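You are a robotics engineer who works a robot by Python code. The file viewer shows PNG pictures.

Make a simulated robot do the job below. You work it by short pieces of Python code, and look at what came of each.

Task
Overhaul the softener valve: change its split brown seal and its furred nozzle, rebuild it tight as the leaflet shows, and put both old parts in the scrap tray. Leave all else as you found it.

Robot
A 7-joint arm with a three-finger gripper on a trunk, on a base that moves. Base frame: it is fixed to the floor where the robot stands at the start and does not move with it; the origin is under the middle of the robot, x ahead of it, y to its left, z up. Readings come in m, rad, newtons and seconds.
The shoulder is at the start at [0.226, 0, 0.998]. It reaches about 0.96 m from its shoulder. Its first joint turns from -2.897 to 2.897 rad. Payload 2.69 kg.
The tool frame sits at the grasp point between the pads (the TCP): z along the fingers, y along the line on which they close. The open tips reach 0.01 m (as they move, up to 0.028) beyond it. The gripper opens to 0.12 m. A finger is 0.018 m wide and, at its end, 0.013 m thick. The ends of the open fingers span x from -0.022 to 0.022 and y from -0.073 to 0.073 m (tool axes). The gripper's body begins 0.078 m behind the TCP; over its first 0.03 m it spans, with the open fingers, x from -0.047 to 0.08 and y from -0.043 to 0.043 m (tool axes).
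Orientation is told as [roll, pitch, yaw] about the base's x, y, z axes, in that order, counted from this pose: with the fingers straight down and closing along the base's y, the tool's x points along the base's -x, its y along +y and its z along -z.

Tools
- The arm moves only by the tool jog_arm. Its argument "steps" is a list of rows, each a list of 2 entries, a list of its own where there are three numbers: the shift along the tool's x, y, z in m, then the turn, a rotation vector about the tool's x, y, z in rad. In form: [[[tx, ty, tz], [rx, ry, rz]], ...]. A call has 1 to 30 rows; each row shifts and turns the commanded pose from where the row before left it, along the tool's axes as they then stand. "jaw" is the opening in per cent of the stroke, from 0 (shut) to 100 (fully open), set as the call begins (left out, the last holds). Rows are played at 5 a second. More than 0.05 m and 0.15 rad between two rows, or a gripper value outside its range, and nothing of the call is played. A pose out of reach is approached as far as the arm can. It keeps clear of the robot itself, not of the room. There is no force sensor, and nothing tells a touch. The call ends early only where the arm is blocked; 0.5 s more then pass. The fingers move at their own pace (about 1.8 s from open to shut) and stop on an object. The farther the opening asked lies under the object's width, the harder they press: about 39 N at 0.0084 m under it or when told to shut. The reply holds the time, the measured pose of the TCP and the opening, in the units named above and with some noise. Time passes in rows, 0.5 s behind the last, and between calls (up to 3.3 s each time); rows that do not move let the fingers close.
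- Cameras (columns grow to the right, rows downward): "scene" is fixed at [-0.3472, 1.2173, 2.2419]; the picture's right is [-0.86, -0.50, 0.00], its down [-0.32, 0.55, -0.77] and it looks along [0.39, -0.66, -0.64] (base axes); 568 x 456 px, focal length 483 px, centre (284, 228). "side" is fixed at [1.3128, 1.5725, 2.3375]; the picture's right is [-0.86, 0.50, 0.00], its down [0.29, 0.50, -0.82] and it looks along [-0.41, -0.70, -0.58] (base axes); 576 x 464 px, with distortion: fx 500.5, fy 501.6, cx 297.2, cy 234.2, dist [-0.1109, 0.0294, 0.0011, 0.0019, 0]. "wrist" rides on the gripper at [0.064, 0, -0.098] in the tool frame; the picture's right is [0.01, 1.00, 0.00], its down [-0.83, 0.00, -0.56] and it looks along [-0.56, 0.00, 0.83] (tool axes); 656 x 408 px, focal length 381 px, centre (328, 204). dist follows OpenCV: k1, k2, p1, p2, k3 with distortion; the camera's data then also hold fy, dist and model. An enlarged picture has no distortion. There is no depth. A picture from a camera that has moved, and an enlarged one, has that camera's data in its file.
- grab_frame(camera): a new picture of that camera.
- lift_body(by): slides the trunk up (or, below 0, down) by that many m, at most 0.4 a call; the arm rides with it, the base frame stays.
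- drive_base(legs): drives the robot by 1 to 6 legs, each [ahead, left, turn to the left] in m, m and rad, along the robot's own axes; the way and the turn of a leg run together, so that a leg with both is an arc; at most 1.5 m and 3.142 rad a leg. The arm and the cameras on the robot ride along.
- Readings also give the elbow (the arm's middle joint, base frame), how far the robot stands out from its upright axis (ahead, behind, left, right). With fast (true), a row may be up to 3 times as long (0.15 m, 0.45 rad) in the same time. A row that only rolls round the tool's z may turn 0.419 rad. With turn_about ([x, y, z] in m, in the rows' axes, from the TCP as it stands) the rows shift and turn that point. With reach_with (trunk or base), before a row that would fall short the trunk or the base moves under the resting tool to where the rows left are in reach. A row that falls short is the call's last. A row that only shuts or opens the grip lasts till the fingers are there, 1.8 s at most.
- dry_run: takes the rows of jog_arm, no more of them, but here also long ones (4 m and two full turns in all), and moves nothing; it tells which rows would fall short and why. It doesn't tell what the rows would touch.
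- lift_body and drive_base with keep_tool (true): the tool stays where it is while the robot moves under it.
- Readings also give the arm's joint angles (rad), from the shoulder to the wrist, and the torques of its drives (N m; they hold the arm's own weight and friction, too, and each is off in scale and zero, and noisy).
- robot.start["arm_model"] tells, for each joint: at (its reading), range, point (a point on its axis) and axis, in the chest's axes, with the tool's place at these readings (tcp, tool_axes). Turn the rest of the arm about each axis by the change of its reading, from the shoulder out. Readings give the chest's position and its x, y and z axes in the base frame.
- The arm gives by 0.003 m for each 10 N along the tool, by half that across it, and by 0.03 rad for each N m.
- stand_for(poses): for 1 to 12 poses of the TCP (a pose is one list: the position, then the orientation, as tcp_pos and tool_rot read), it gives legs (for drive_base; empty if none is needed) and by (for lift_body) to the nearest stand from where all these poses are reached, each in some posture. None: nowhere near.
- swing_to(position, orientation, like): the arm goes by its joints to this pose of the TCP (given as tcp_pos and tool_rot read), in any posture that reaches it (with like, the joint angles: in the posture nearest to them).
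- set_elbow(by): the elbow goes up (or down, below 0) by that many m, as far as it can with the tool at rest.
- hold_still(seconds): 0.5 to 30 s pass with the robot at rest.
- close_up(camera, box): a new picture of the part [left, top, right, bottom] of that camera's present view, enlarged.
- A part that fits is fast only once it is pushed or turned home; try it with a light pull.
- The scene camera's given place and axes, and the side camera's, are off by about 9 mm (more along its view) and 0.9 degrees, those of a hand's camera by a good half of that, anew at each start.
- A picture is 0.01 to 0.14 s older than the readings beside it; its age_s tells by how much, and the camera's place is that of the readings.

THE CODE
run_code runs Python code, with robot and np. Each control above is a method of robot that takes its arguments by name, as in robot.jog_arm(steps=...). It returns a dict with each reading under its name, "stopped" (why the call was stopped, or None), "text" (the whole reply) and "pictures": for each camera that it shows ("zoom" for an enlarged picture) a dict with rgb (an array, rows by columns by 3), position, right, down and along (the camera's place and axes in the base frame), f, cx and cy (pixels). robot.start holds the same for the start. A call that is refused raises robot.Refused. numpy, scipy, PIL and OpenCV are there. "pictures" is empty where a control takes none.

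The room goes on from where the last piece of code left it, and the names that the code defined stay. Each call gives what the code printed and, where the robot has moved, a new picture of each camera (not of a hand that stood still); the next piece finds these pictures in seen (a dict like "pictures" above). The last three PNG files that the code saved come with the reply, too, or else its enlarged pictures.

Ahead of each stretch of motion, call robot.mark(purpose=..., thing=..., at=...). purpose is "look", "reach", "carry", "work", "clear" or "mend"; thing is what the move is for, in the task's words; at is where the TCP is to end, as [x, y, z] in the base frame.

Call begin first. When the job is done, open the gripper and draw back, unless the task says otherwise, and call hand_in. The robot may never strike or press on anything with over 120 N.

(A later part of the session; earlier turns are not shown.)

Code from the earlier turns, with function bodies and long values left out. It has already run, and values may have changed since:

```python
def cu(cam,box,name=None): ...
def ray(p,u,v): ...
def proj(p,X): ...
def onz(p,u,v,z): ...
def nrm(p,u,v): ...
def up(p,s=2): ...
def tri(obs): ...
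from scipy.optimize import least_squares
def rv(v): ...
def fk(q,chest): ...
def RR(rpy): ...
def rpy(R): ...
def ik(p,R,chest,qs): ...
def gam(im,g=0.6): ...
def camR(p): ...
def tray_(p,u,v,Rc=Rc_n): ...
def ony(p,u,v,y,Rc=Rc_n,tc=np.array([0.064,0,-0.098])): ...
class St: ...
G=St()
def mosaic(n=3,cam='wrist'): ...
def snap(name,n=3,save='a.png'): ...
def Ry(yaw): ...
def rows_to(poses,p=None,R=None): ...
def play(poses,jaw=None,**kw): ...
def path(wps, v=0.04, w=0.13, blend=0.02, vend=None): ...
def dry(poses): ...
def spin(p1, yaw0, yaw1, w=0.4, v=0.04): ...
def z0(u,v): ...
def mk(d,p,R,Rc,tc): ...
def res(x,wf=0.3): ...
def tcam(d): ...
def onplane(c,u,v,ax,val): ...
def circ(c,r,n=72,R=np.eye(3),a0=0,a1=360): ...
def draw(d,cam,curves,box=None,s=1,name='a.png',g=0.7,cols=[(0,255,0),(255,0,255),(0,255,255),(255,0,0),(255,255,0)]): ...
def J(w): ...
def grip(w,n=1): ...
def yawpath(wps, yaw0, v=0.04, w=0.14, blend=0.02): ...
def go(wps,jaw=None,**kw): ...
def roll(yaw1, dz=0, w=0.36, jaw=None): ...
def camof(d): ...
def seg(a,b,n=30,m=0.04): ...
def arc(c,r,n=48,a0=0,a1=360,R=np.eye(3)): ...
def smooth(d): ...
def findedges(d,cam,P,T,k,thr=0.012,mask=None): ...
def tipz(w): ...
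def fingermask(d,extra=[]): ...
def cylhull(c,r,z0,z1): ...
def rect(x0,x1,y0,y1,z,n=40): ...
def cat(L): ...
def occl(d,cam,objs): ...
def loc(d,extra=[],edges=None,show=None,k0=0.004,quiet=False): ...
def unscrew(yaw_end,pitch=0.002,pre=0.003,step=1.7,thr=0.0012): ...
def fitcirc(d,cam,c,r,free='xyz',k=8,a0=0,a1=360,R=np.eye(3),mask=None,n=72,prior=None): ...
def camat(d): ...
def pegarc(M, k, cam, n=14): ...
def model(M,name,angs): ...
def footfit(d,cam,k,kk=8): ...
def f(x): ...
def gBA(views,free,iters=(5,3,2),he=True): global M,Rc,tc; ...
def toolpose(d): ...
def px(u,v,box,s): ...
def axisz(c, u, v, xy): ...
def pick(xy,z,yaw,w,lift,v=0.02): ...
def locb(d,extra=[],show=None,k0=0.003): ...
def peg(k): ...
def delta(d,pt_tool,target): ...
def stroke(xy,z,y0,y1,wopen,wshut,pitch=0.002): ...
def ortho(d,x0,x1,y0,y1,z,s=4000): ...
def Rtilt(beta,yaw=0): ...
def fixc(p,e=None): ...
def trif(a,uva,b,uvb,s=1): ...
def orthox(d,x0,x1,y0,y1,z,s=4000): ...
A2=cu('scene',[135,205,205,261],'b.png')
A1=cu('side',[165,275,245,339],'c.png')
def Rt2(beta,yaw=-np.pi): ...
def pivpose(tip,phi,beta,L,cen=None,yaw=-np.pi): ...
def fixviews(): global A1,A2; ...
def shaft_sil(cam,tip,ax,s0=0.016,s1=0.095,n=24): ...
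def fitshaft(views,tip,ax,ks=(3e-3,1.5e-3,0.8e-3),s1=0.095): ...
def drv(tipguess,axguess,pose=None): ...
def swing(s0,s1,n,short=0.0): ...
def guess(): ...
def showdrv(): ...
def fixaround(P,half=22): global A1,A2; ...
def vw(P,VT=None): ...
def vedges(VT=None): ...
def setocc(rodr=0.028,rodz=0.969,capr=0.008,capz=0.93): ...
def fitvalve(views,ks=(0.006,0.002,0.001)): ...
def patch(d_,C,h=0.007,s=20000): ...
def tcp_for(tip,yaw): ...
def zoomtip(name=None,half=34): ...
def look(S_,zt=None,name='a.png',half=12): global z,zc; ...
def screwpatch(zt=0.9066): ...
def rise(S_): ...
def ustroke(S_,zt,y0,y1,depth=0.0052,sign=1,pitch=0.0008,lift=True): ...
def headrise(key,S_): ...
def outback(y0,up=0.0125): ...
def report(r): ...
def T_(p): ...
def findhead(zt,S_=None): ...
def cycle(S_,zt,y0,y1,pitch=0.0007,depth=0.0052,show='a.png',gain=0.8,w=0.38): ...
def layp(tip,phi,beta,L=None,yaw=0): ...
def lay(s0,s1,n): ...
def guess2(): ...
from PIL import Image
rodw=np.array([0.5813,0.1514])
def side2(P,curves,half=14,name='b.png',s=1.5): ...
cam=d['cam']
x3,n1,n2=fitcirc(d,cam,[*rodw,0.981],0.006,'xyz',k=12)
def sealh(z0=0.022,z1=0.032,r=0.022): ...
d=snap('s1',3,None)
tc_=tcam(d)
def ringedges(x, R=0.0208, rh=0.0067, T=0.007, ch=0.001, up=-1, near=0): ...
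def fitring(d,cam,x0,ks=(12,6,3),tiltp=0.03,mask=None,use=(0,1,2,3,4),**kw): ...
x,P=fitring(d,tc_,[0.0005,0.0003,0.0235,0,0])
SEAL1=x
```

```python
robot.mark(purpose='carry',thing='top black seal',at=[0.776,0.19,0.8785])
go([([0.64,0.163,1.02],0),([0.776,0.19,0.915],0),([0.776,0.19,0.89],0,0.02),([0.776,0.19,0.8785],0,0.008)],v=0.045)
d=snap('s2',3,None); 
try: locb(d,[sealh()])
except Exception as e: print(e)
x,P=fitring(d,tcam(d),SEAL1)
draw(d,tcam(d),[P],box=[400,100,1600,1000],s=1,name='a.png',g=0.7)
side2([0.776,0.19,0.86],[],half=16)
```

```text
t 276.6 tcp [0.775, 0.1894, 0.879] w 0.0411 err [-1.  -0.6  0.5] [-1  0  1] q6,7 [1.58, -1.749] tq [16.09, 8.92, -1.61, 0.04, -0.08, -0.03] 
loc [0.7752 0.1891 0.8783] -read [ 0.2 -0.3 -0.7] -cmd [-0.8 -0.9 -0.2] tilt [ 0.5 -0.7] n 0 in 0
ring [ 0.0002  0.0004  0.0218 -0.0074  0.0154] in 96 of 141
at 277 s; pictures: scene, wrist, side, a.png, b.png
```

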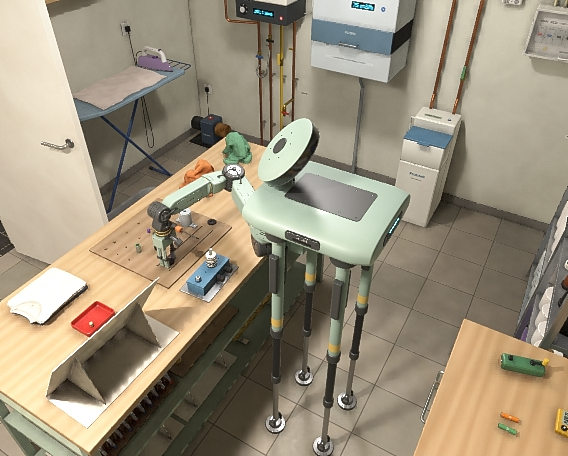

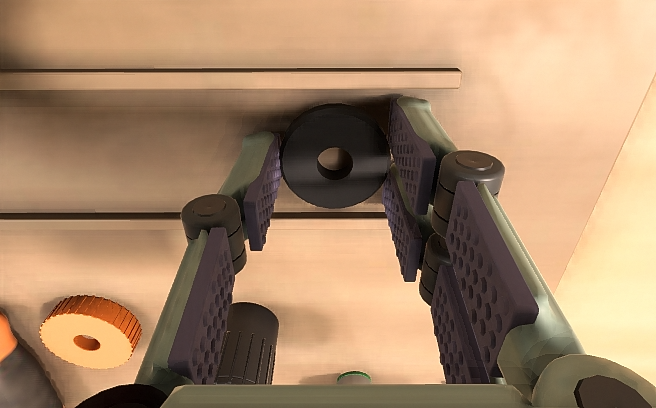

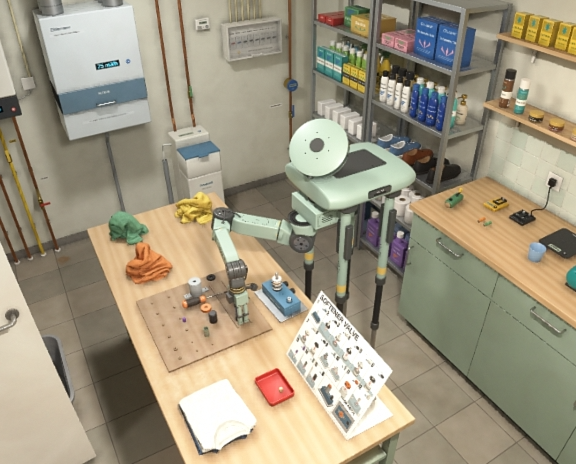

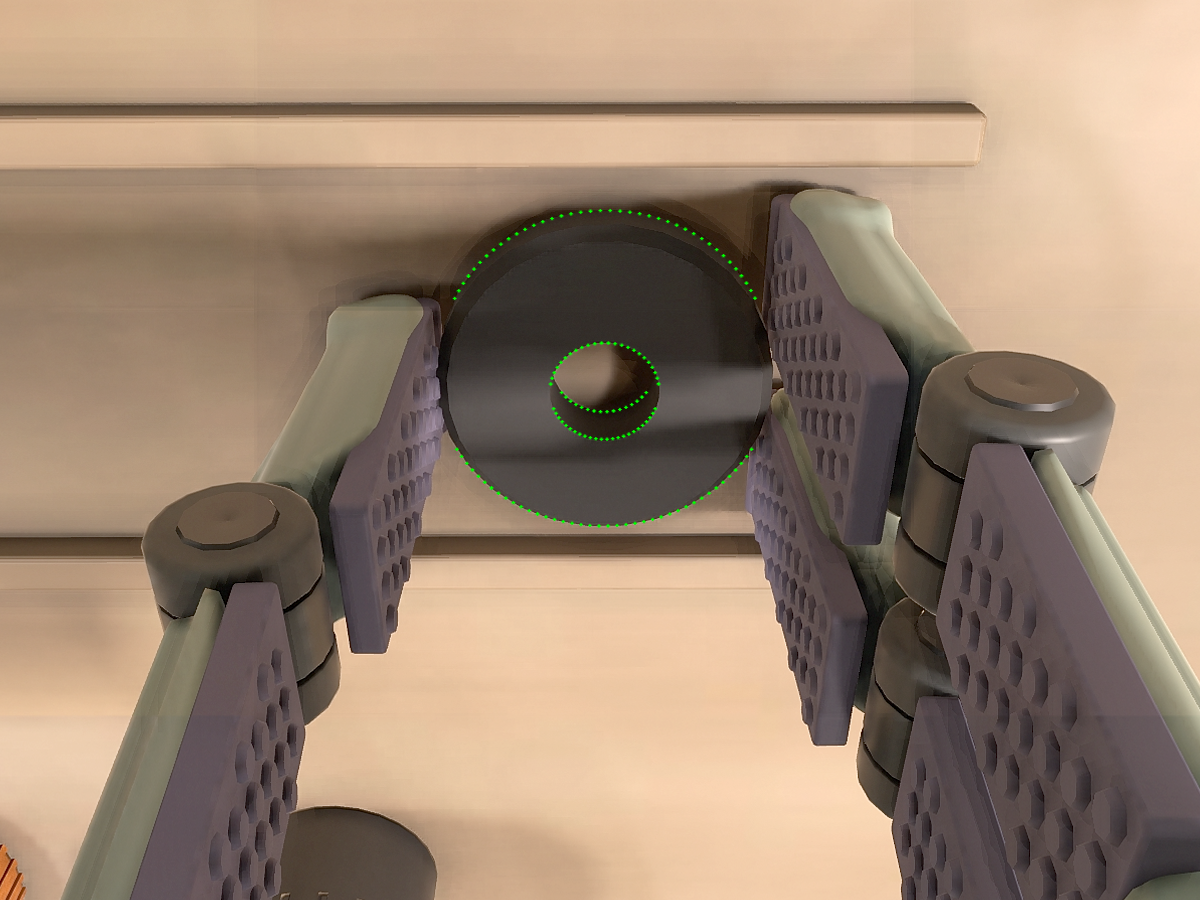

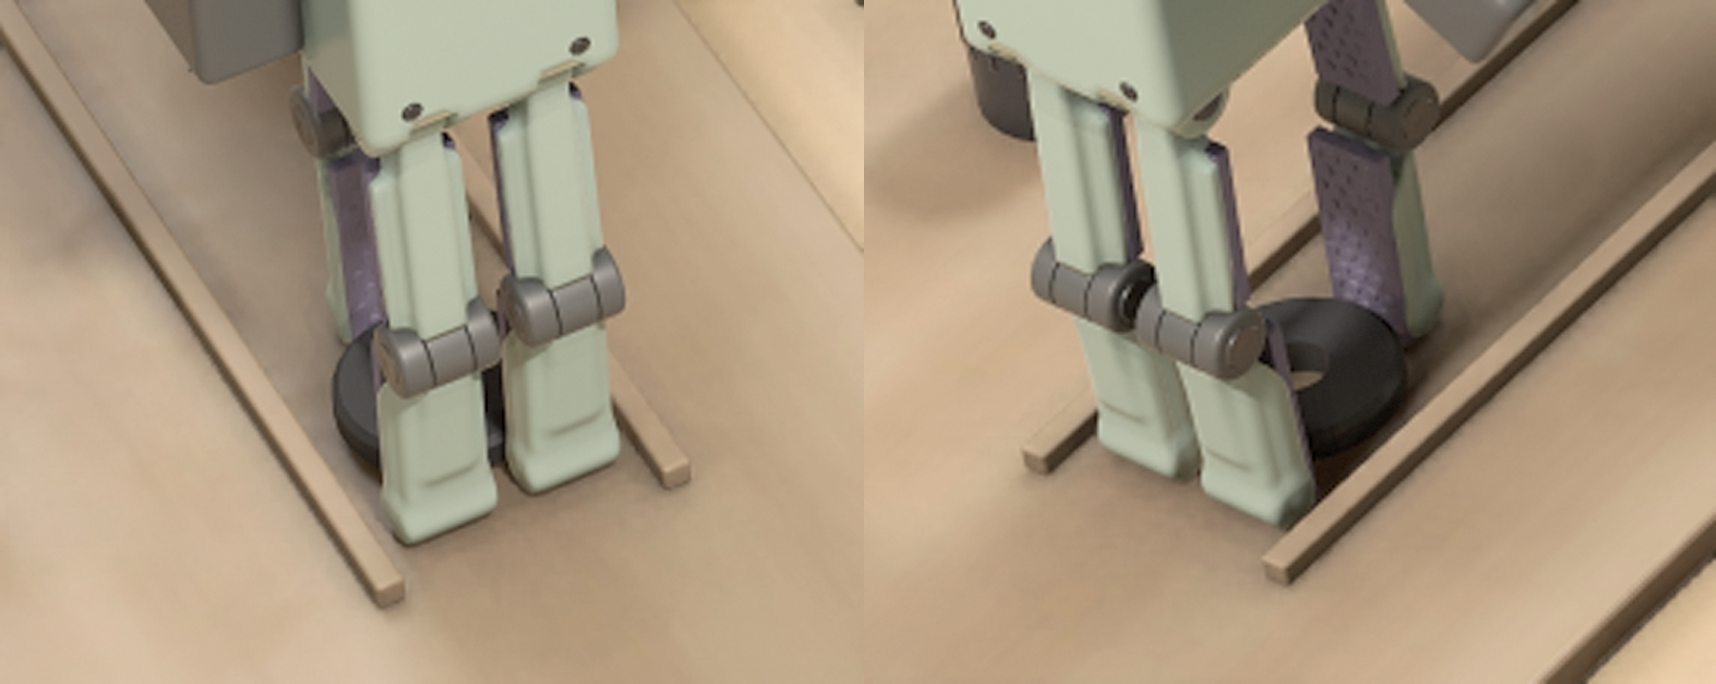

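```python
robot.mark(purpose='clear',thing='top black seal',at=[0.776,0.19,0.90])
grip(0.054)
robot.mark(purpose='reach',thing='top spacer',at=[0.5814,0.1521,0.974])
go([([0.776,0.19,0.91],0,0.025),([0.65,0.165,1.025],0),([0.5814,0.1521,1.025],0,0.03),([0.5814,0.1521,0.974],0,0.02)],v=0.045,blend=0.015)
setocc(0.022,0.954)
d=snap('st3',3,None); loc(d)
cam=d['cam']
x3,n1,n2=fitcirc(d,cam,[*rodw,0.981],0.006,'xyz',k=14);print('rod',x3,n1,n2)
x4,n1,n2=fitcirc(d,cam,[*rodw,0.9536],0.020,'xyr',k=14);print('spacer top',x4,n1,n2)
draw(d,cam,[circ(x4[:3],x4[3],48),circ(x3[:3],x3[3],24)],box=[400,100,1600,1000],s=1,name='a.png',g=0.7)
side2([0.581,0.151,0.95],[])
```

```text
t 277.4 tcp [0.775, 0.1894, 0.8791] w 0.0541 err [-1.  -0.6  0.6] [-1  0  1] q6,7 [1.58, -1.747] tq [15.62, 8.45, -1.42, -0.06, -0.15, -0.03] 
t 280.0 tcp [0.5816, 0.1534, 0.9737] w 0.0541 err [ 0.2  1.3 -0.3] [-3  0  0] q6,7 [1.625, -1.407] tq [10.86, 5.47, -4.68, -0.09, -0.2, -0.01] 
loc [0.5828 0.1534 0.9727] -read [ 1.2  0.  -1. ] -cmd [ 1.4  1.3 -1.3] tilt [-0.5 -2.4] n 127 in 112
rod [0.5816 0.152  0.98   0.006 ] 59 72
spacer top [0.581  0.1521 0.9536 0.02  ] 43 65
at 280 s; pictures: scene, wrist, side, a.png, b.png
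```

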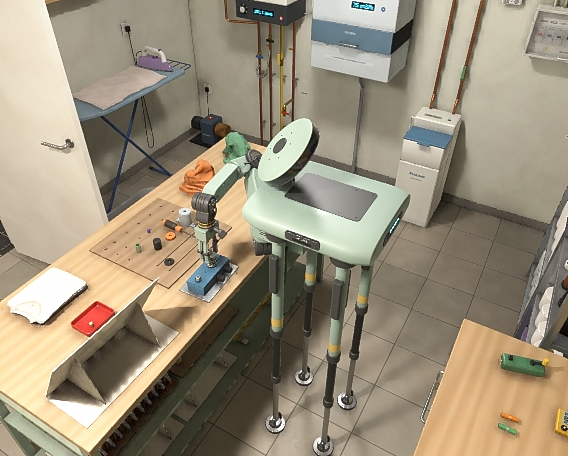

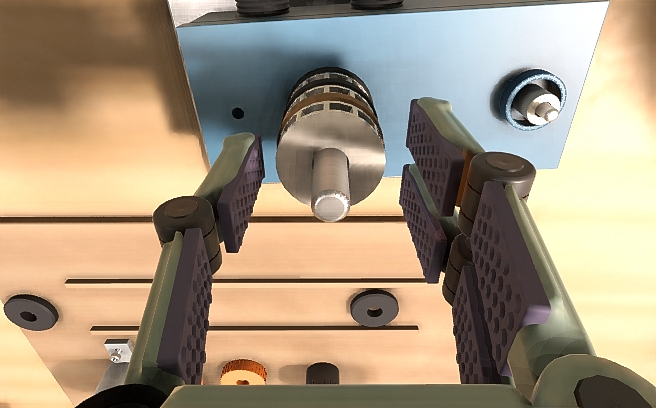

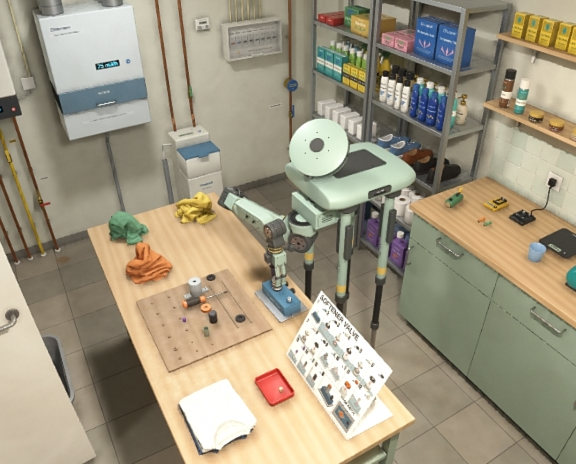

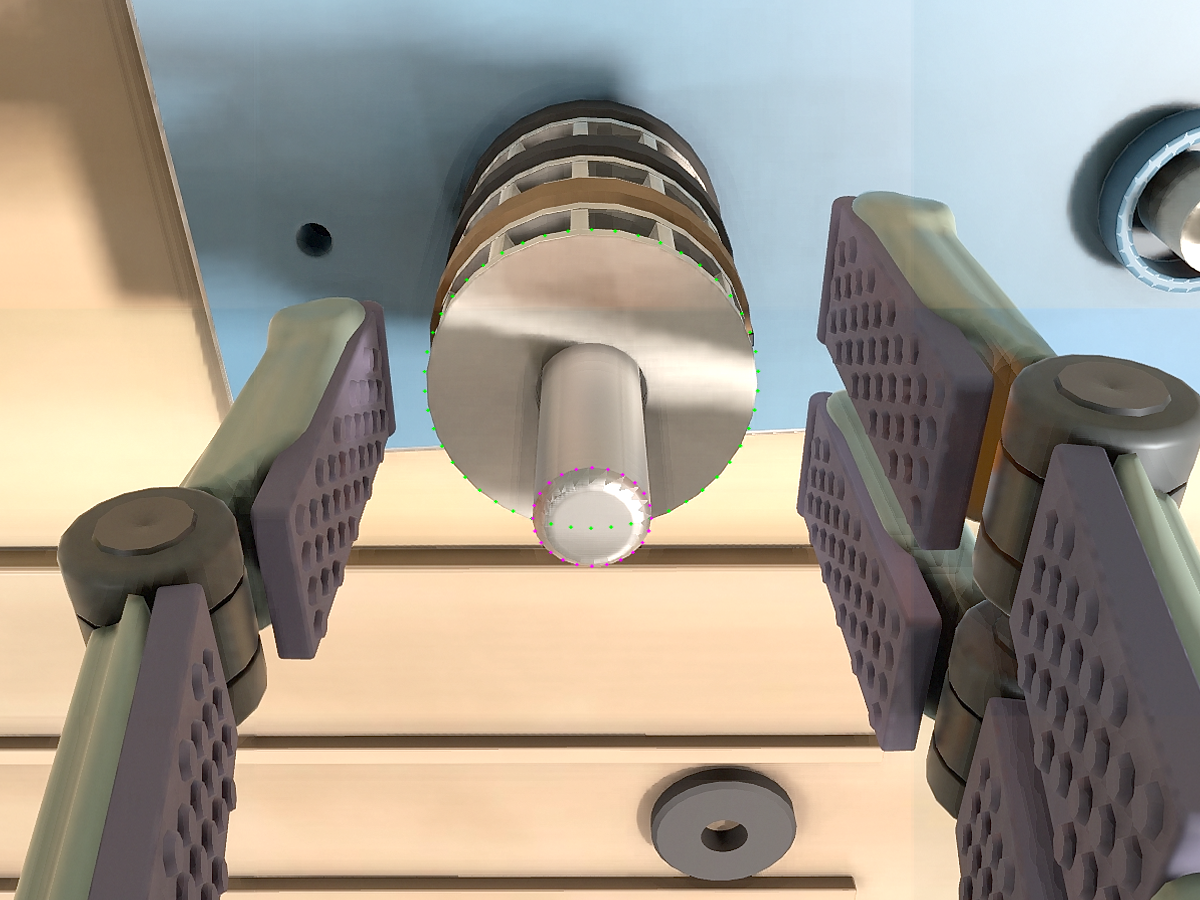

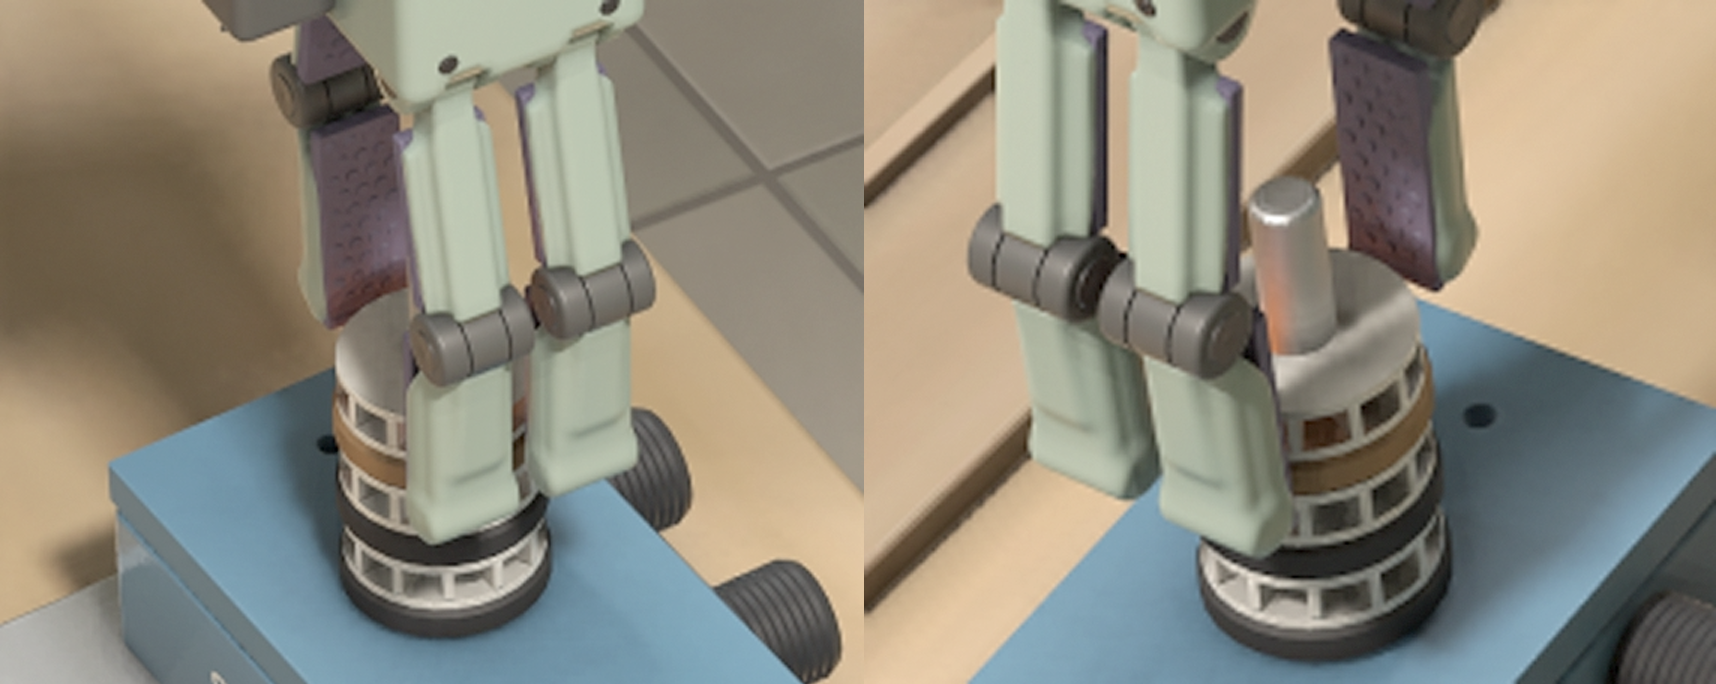

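```python
robot.mark(purpose='carry',thing='top spacer',at=[0.776,0.105,0.881])
go([([0.5806,0.1507,0.974],0)],jaw=0.034)
grip(0.034)
go([([0.5808,0.151,0.985],0,0.006),([0.581,0.1515,1.024],0,0.02)])
d=snap('sp1',3,None); loc(d,[sealh(0.018,0.034)])
SPK=dict(R=0.020,T=0.012,ch=0.0)
x,P=fitring(d,tcam(d),[0.0003,0.0003,0.0205,0,0],use=(0,2,3,4),**SPK)
draw(d,tcam(d),[P],box=[700,150,1350,750],s=1.5,name='a.png',g=0.9)
side2([0.581,0.151,0.975],[],half=16)
```

```text
t 280.9 tcp [0.582, 0.1506, 0.9745] w 0.0388 err [ 1.4 -0.1  0.5] [-1  0  0] q6,7 [1.628, -1.408] tq [10.87, 5.1, -4.62, 0.0, -0.12, -0.03] 
t 281.4 tcp [0.582, 0.1506, 0.9745] w 0.0388 err [ 1.4 -0.1  0.5] [-1  0  0] q6,7 [1.628, -1.408] tq [10.83, 4.93, -4.71, -0.08, -0.1, -0.01] 
t 282.9 tcp [0.5807, 0.1535, 1.0255] w 0.0388 err [-0.3  2.   1.5] [-1  0  0] q6,7 [1.712, -1.429] tq [10.37, 4.65, -5.02, -0.11, -0.17, 0.0] 
loc [0.5814 0.1552 1.0209] -read [ 0.7  1.7 -4.6] -cmd [ 0.4  3.7 -3.1] tilt [ 1.6 -0.9] n 129 in 110
ring [ 0.001   0.0005  0.0205 -0.0044 -0.1473] in 50 of 96
at 283 s; pictures: scene, wrist, side, a.png, b.png
```

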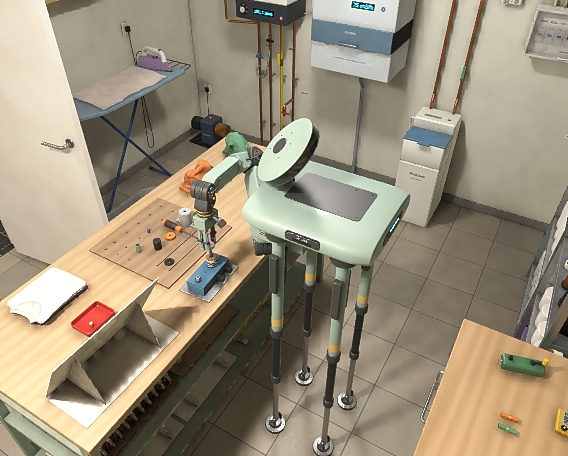

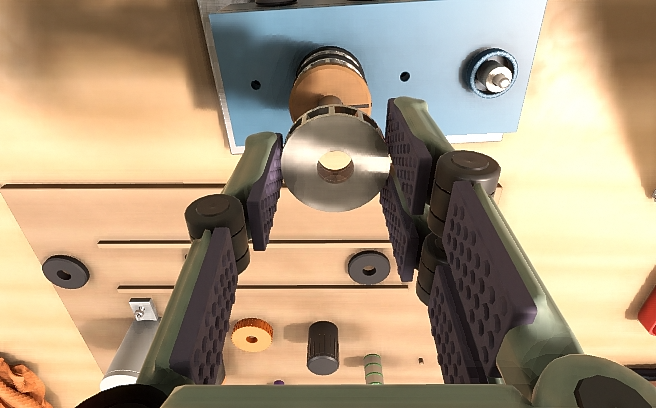

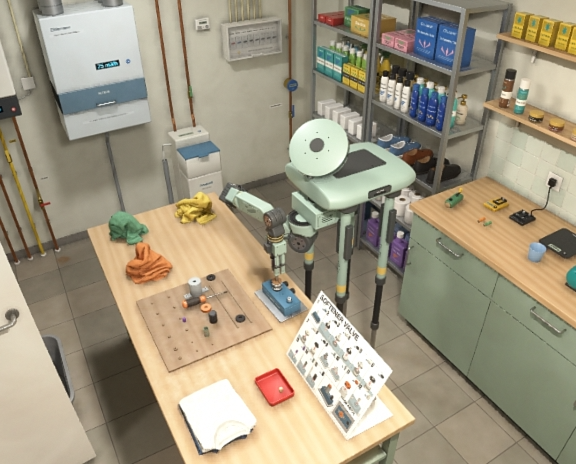

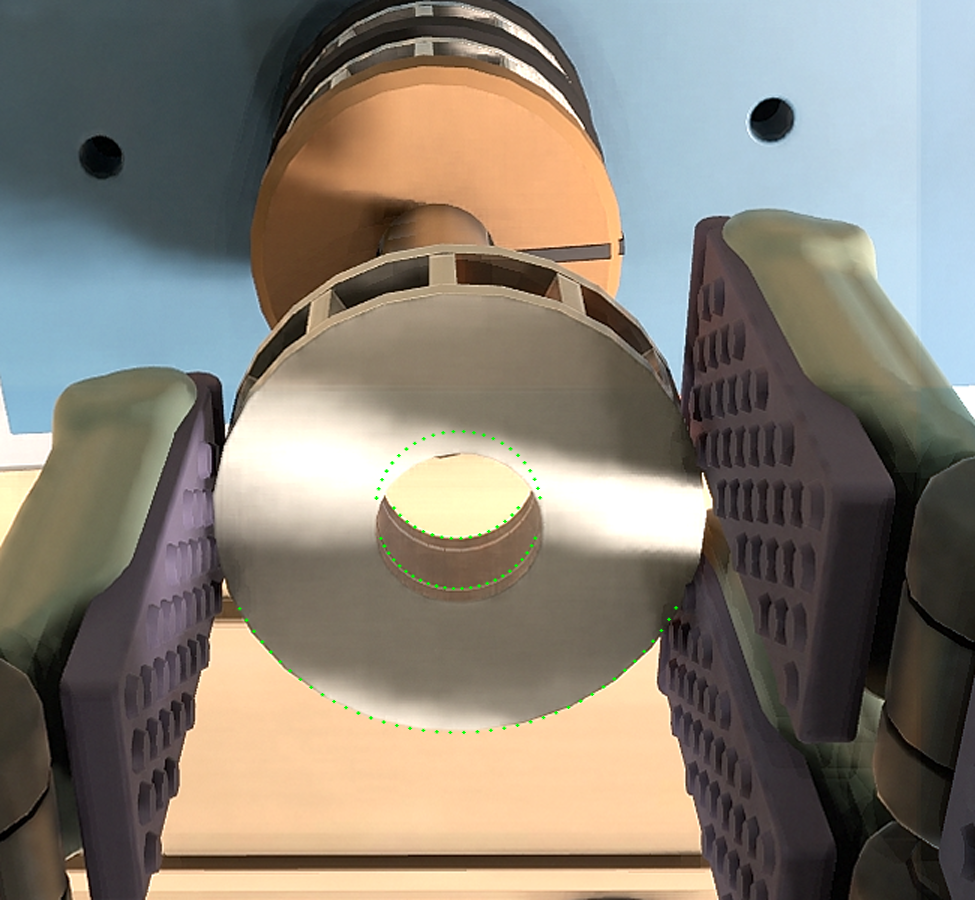

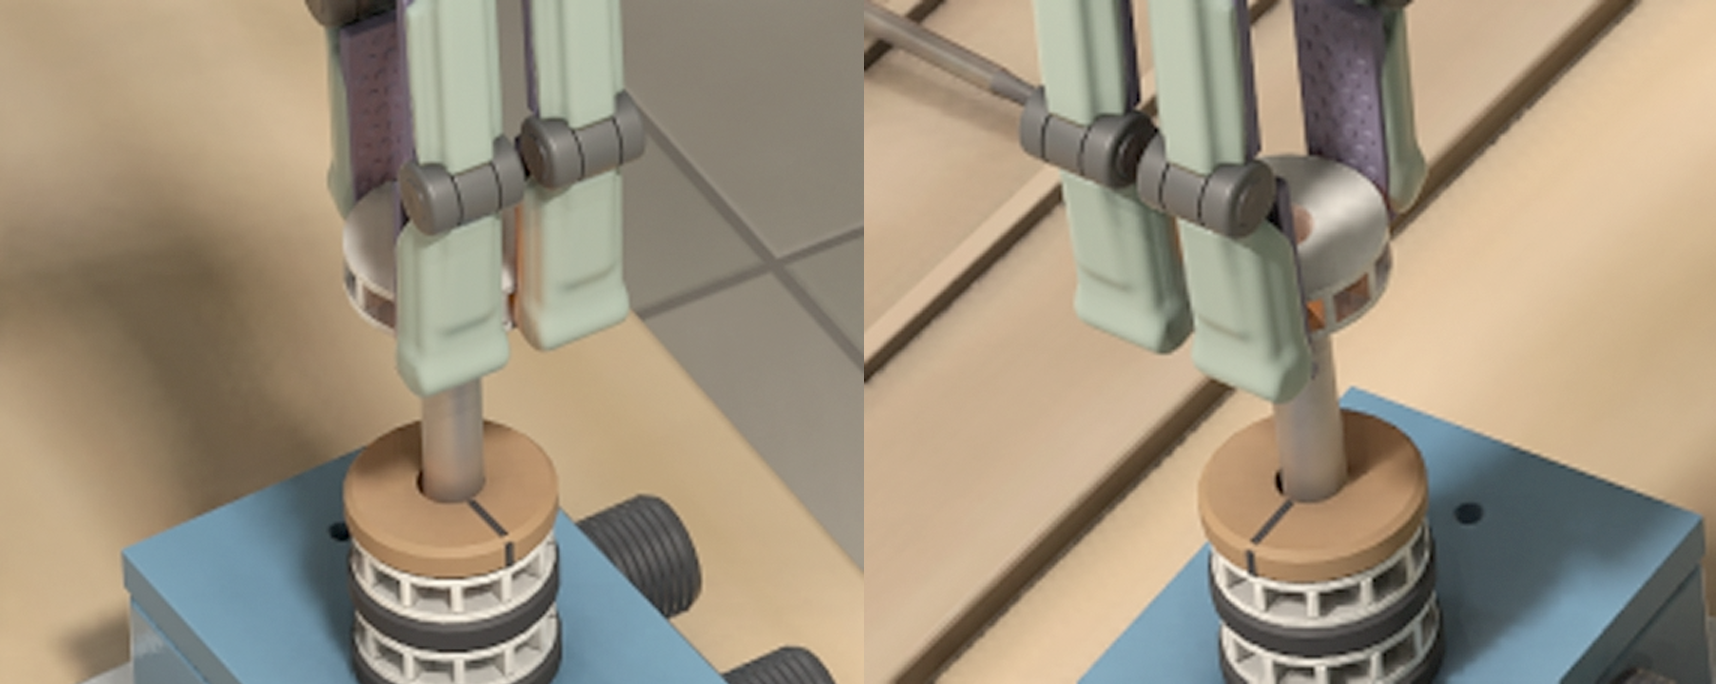

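```python
def spedges(x,R=0.0198,rh=0.0067,T=0.012,up=-1,near=0):
    Rm=rv([x[3],x[4],0]);c=np.array(x[:3]);n=Rm@[0,0,-up]
    return [arc(c,R,40,near+115,near+245,Rm),arc(c+n*T,R,40,near-50,near+50,Rm),arc(c,rh,24,near-80,near+80,Rm),arc(c+n*T,rh,16,near+125,near+235,Rm),arc(c,R,30,near-55,near+55,Rm)]
def fitgen(d,cam,x0,edgef,ks=(12,6,3),tiltp=0.03,mask=None,prior=None):
    x=np.array(x0,float);E=lambda x:cat(edgef(x))
    for k in ks:
        P,T=E(x);q,nn,ok=findedges(d,cam,P,T,k,mask=mask)
        def f(y):
            e=((proj(cam,E(y)[0])-q)*nn).sum(1)[ok]/0.7
            return np.r_[np.sign(e)*np.sqrt(2*np.log1p(e*e/2)),y[3:5]/tiltp]
        s=least_squares(f,x,x_scale=[1e-3,1e-3,1e-3,1e-2,1e-2]+[1e-3]*(len(x)-5));x=s.x
    print('fit',np.round(x,4),'in',(abs(s.fun[:-2])<1).sum(),'of',ok.sum())
    return x,E(x)[0]
x,P=fitgen(d,tcam(d),[-0.0003,0.0005,0.0195,0,0,0.012],lambda x:spedges(x,T=x[5]),ks=(8,5,3))
draw(d,tcam(d),[P],box=[700,150,1350,750],s=1.5,name='a.png',g=0.9)
loc(d,[sealh(0.018,0.034)],show='b.png',k0=0.002)
```

```text
fit [ 0.0002  0.0005  0.0191 -0.0024  0.0015  0.0107] in 112 of 150
loc [0.5811 0.1525 1.0259] -read [ 0.4 -1.   0.4] -cmd [0.1 1.  1.9] tilt [ 0.8 -1.6] n 131 in 114
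at 283 s; pictures: a.png, b.png
```

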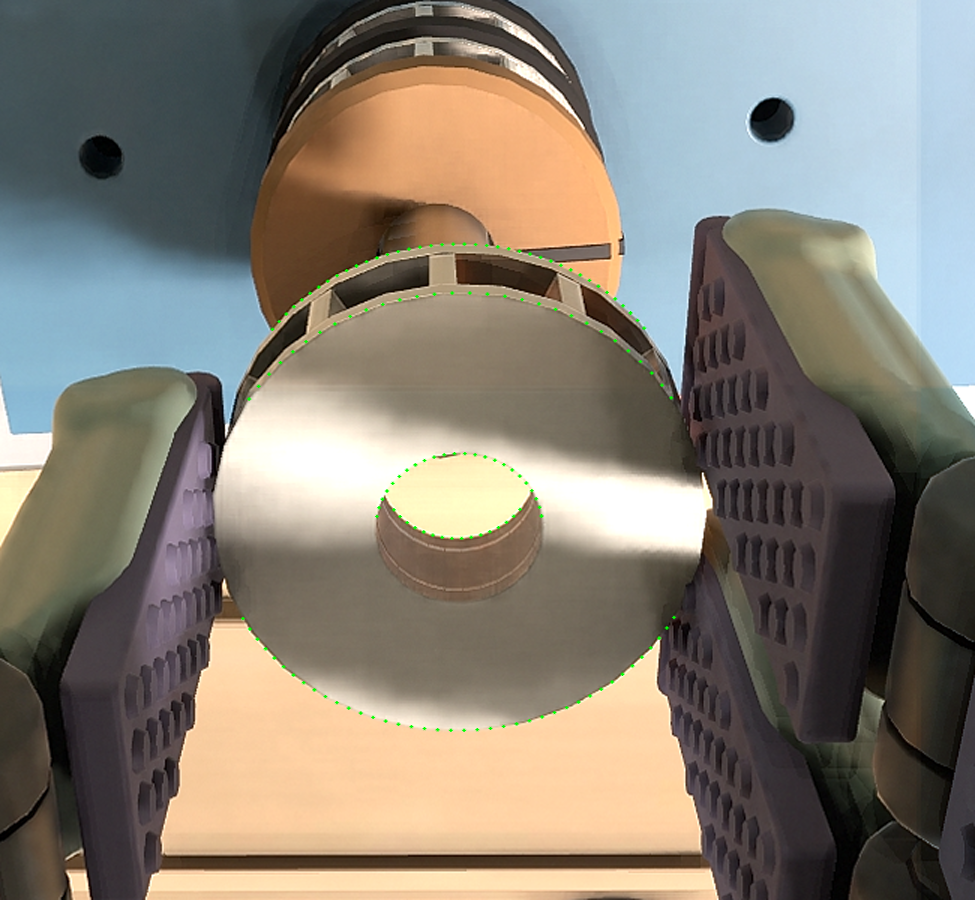

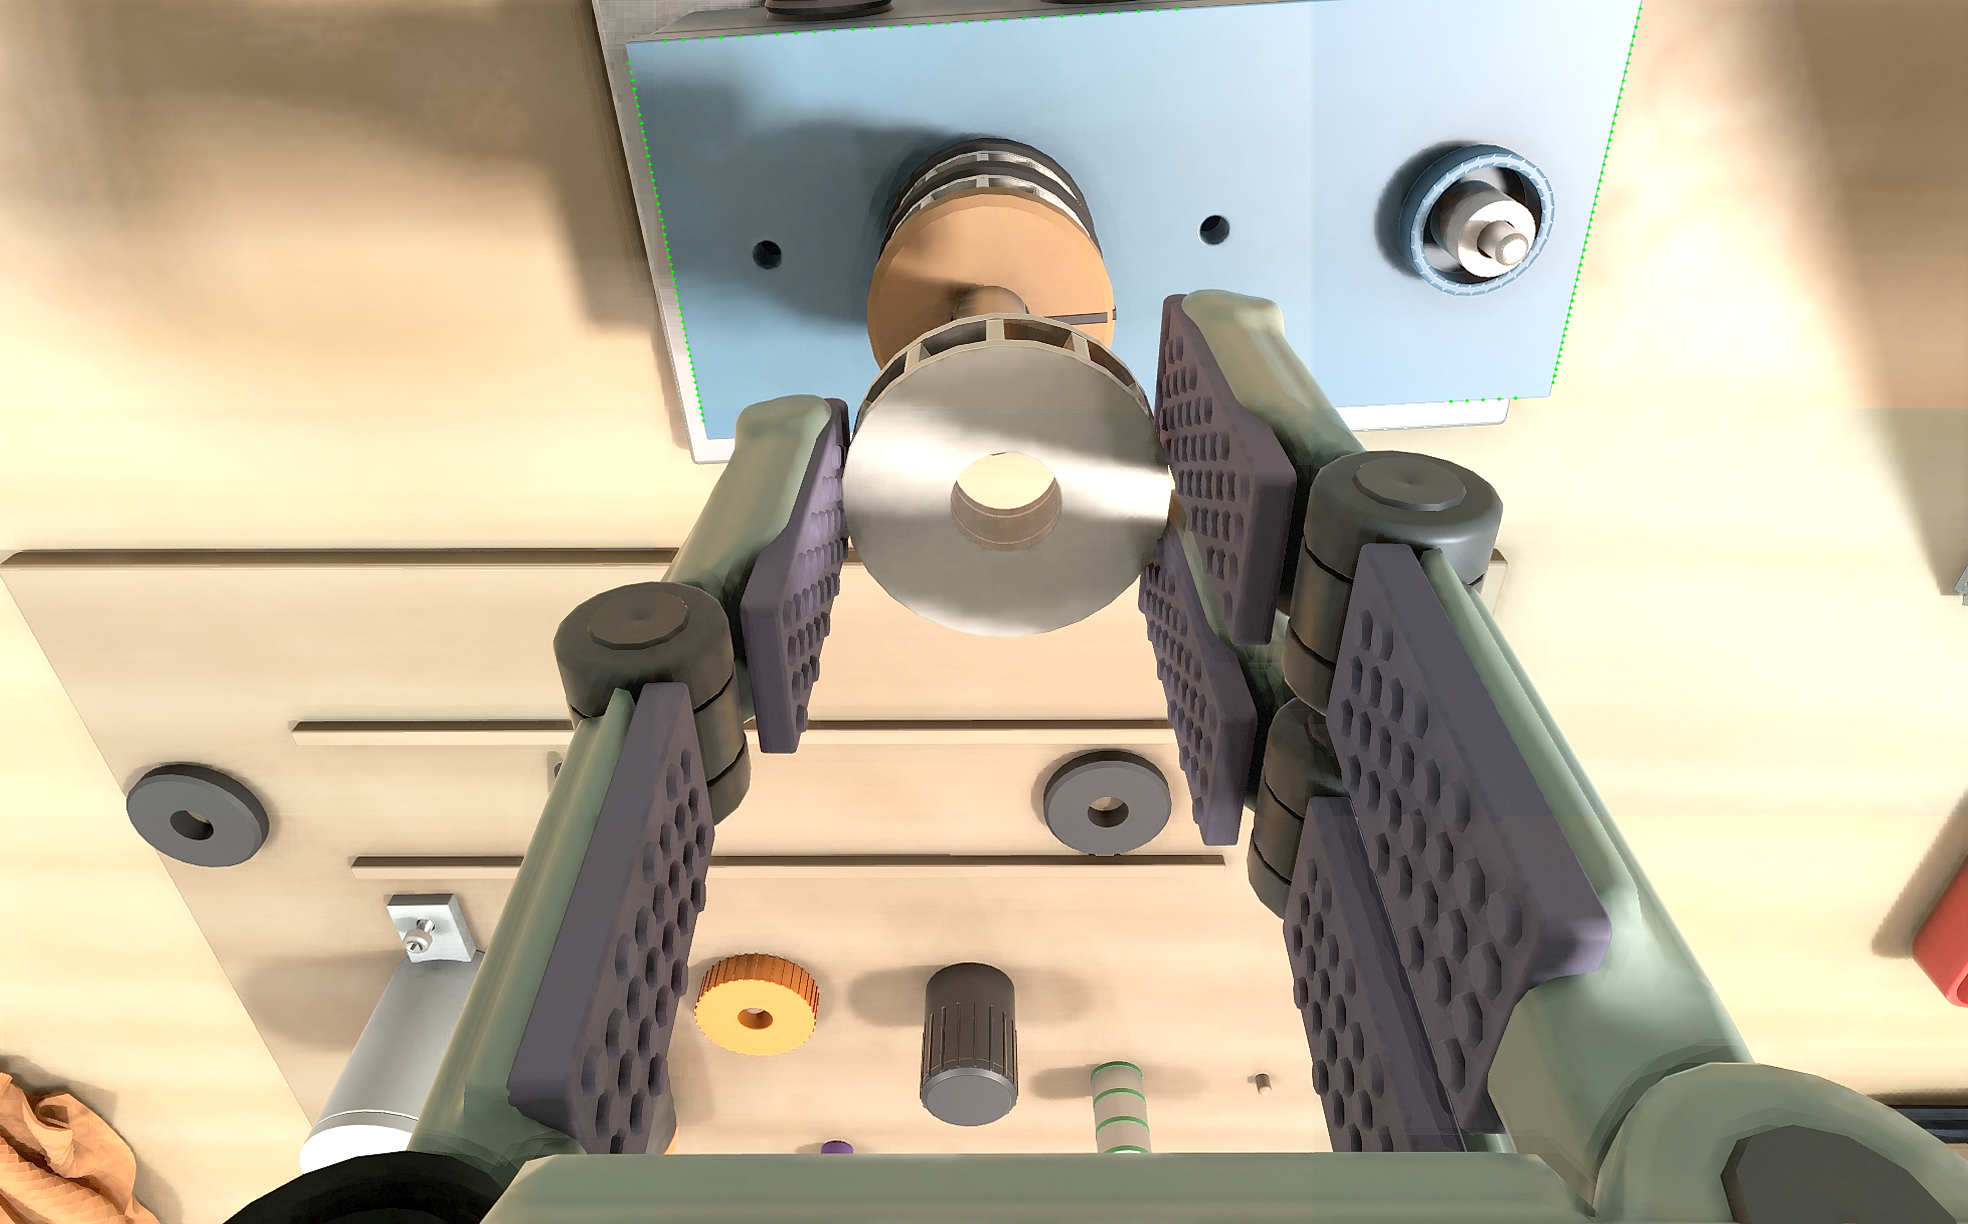

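```python
SP1=x
robot.mark(purpose='carry',thing='top spacer',at=[0.7765,0.105,0.8795])
go([([0.64,0.14,1.022],0),([0.7765,0.105,0.915],0),([0.7765,0.105,0.89],0,0.02),([0.7765,0.105,0.8795],0,0.008)],v=0.045)
d=snap('sp2',3,None)
x,P=fitgen(d,tcam(d),SP1,lambda x:spedges(x,T=x[5]),ks=(8,5,3))
draw(d,tcam(d),[P],box=[400,100,1600,1000],s=1,name='a.png',g=0.8)
side2([0.776,0.105,0.86],[],half=16)
```

```text
t 285.0 tcp [0.7761, 0.1038, 0.8814] w 0.0388 err [-0.4 -1.2  1.9] [-3  0  0] q6,7 [1.62, -1.908] tq [14.85, 8.54, -1.05, -0.09, -0.22, -0.03] 
fit [ 0.      0.0005  0.0193 -0.0061 -0.0022  0.011 ] in 146 of 150
at 285 s; pictures: scene, wrist, side, a.png, b.png
```

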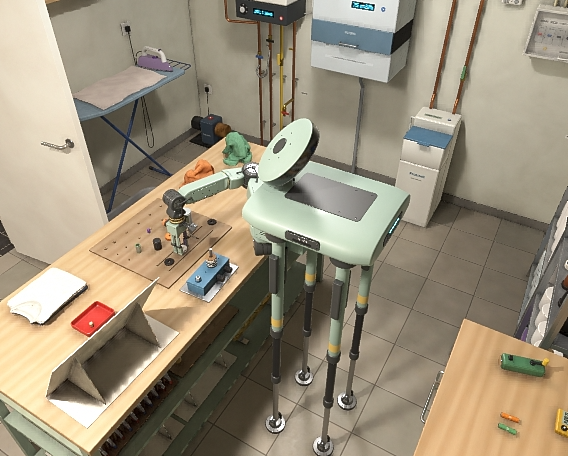

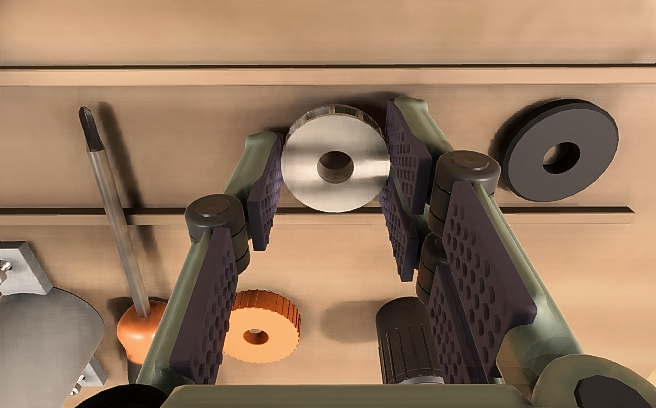

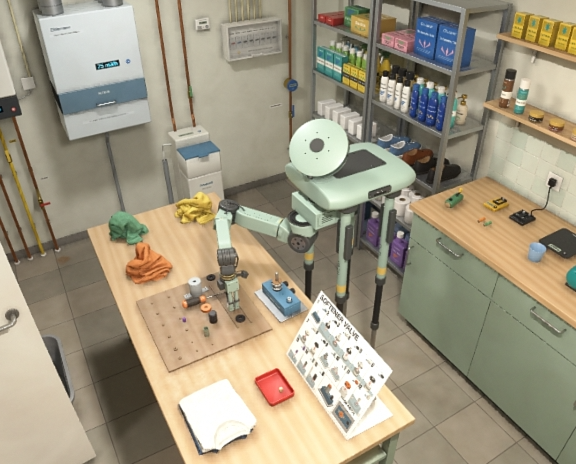

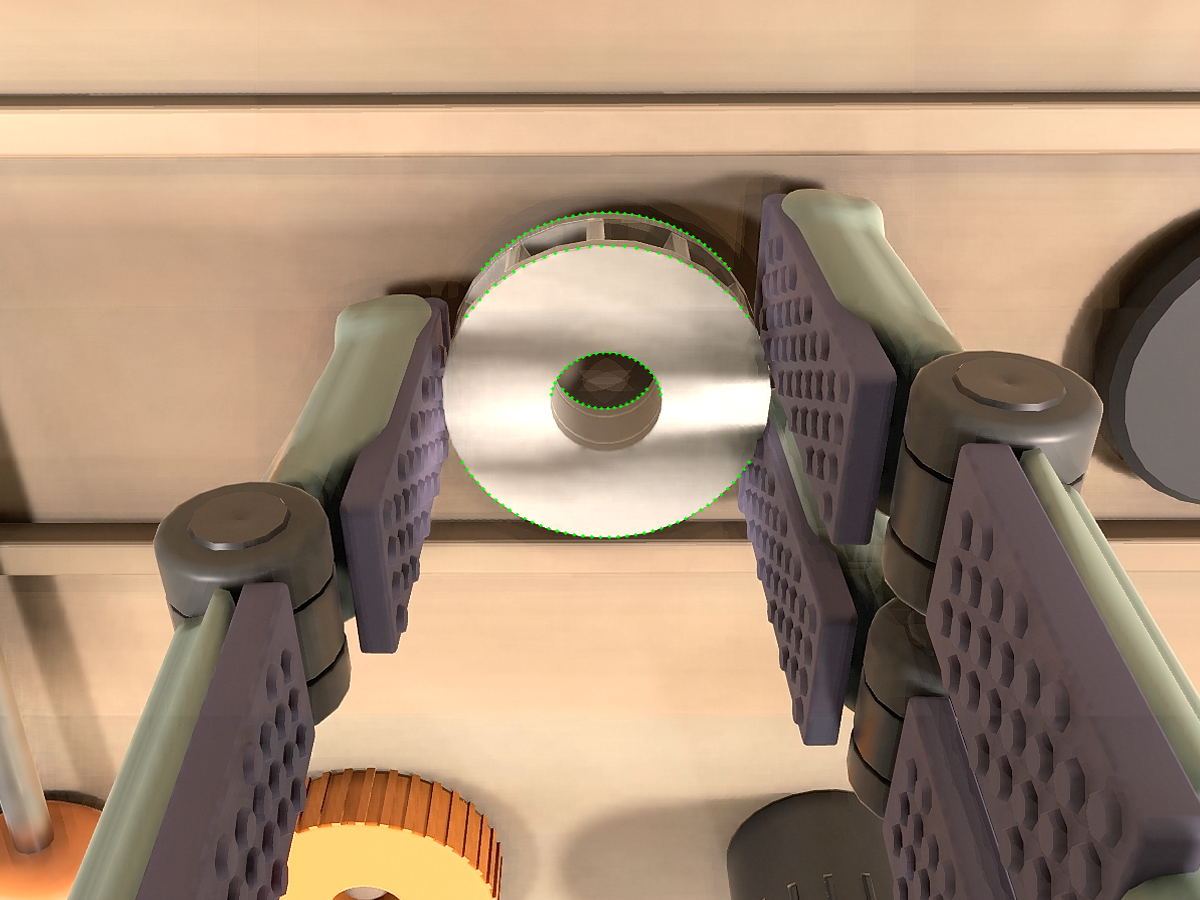

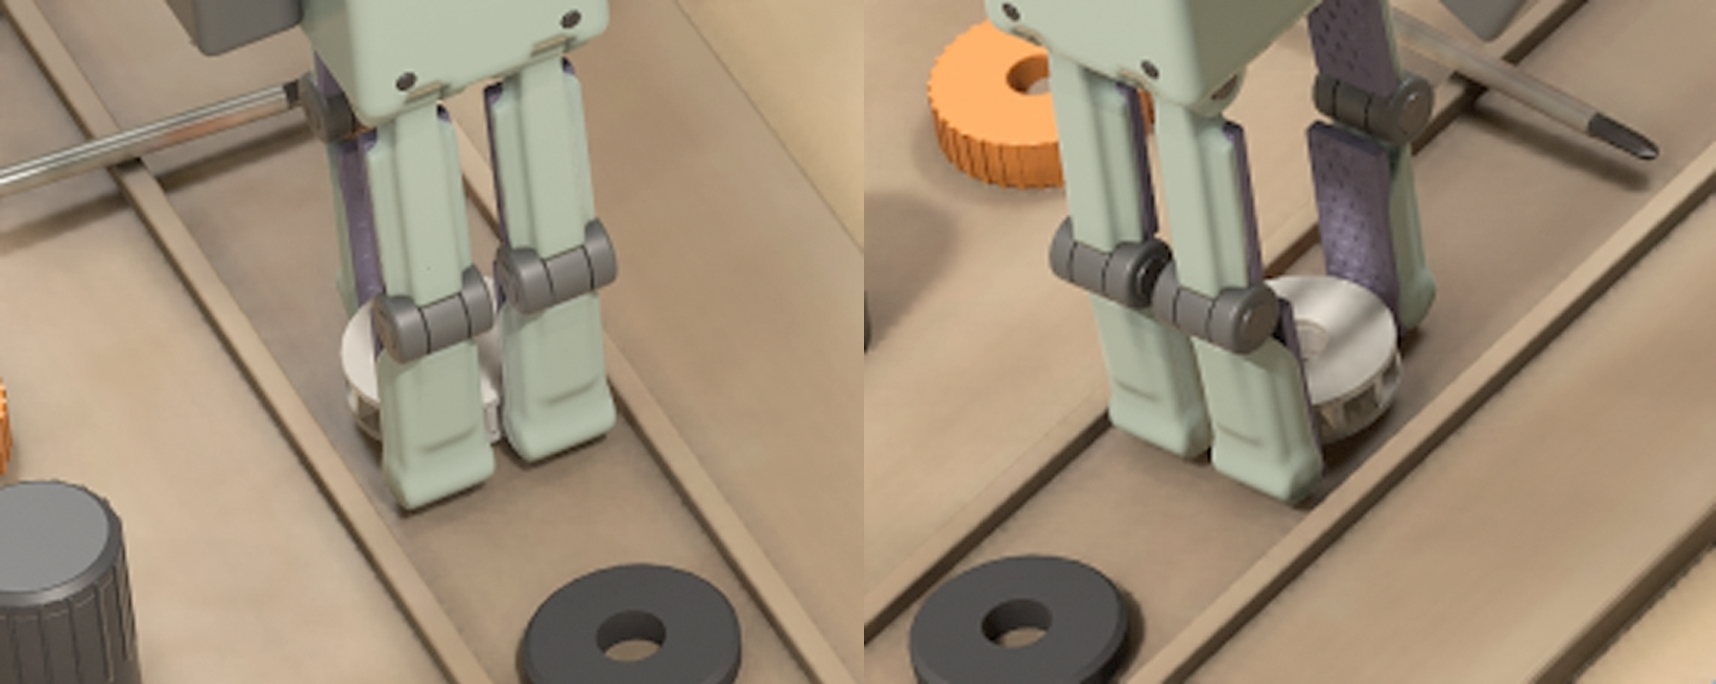

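```python
cam=camof(d)
az=np.degrees(np.arctan2(*(cam['position'][:2]-[0.775,0.19])[::-1])) if isinstance(cam,dict) else 180
print(type(cam),az)
def sealW(x,az,R=0.0209): return ringedges(x,R=R,rh=0.0067,T=0.0075,ch=0.0012,up=1,near=az)
for z0 in (0.854,):
    xs,P=fitgen(d,cam,[0.775,0.1898,z0,0,0],lambda x:sealW(x,az),ks=(14,7,3),tiltp=0.002,mask=fingermask(d))
draw(d,cam,[P],box=[1400,200,1968,700],s=2,name='a.png',g=0.7)
print(d['tp'][0], 'spacer bottom',d['tp'][0][2]-0.0305)
```

```text
<class 'dict'> -126.21978210727659
fit [ 0.7763  0.1898  0.8545 -0.0051  0.0025] in 76 of 116
[0.7761 0.1035 0.8812] spacer bottom 0.8507428980864776
at 285 s; pictures: a.png
```

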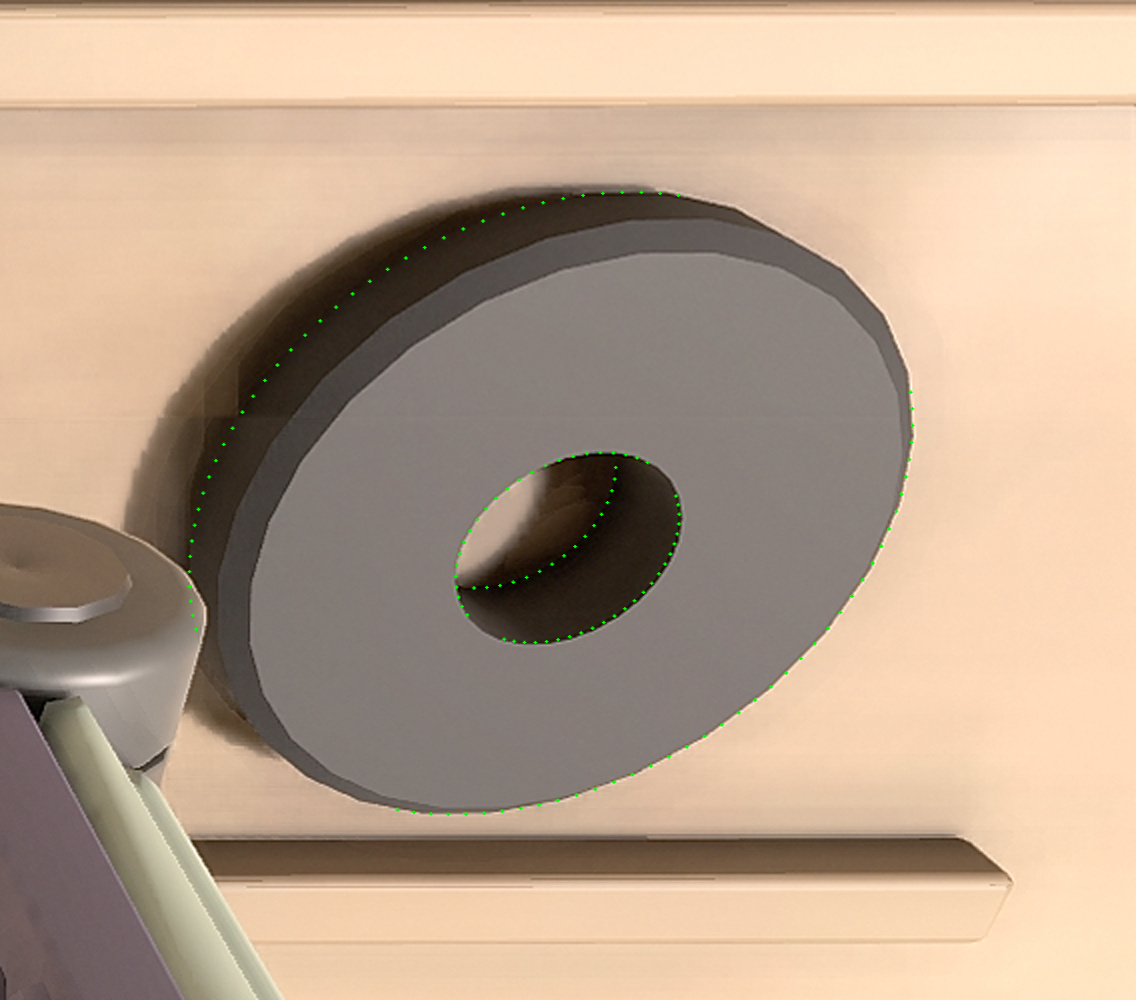

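```python
G.p=G.p+[0,0,0.0015]
go([([0.7765,0.105,0.878],0)])
robot.mark(purpose='clear',thing='top spacer',at=[0.7765,0.105,0.91])
grip(0.054)
robot.mark(purpose='reach',thing='split brown seal',at=[0.5812,0.1512,0.9652])
go([([0.7765,0.105,0.91],0,0.025),([0.65,0.136,1.025],0),([0.5812,0.1512,1.025],0,0.03),([0.5812,0.1512,0.9652],0,0.02)],v=0.045,blend=0.015)
setocc(0.022,0.943)
d=snap('st4',3,None); loc(d,k0=0.002)
cam=d['cam']
x3,n1,n2=fitcirc(d,cam,[*rodw,0.981],0.006,'xyz',k=14);print('rod',x3,n1,n2)
def sealOnRod(x): return [e for i,e in enumerate(sealW(x,180)) if i in(0,1)]
xs,P=fitgen(d,cam,[*rodw,0.9426,0,0],sealOnRod,ks=(14,7,3),tiltp=0.002)
draw(d,cam,[P,circ(x3[:3],x3[3],24)],box=[400,100,1600,1000],s=1,name='a.png',g=0.7)
side2([0.581,0.151,0.94],[])
```

```text
t 285.6 tcp [0.7759, 0.1027, 0.8789] w 0.0388 err [-0.6 -2.3  0.9] [-1  0  0] q6,7 [1.614, -1.908] tq [14.79, 7.74, -0.73, -0.07, -0.24, -0.08] 
t 286.2 tcp [0.7758, 0.1027, 0.8789] w 0.0542 err [-0.7 -2.3  0.9] [-1  0  0] q6,7 [1.614, -1.908] tq [15.55, 8.21, -1.15, -0.04, -0.18, -0.05] 
t 289.2 tcp [0.5789, 0.1511, 0.9639] w 0.0542 err [-2.3 -0.1 -1.3] [-1  0  0] q6,7 [1.611, -1.396] tq [10.65, 4.92, -4.86, -0.1, -0.11, -0.06] 
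loc [0.5791 0.1517 0.9644] -read [0.2 0.6 0.5] -cmd [-2.1  0.5 -0.8] tilt [-0.8 -1.8] n 125 in 110
rod [0.5818 0.1518 0.9804 0.006 ] 55 71
fit [ 0.5817  0.1518  0.9423 -0.0004 -0.0008] in 45 of 67
at 289 s; pictures: scene, wrist, side, a.png, b.png
```

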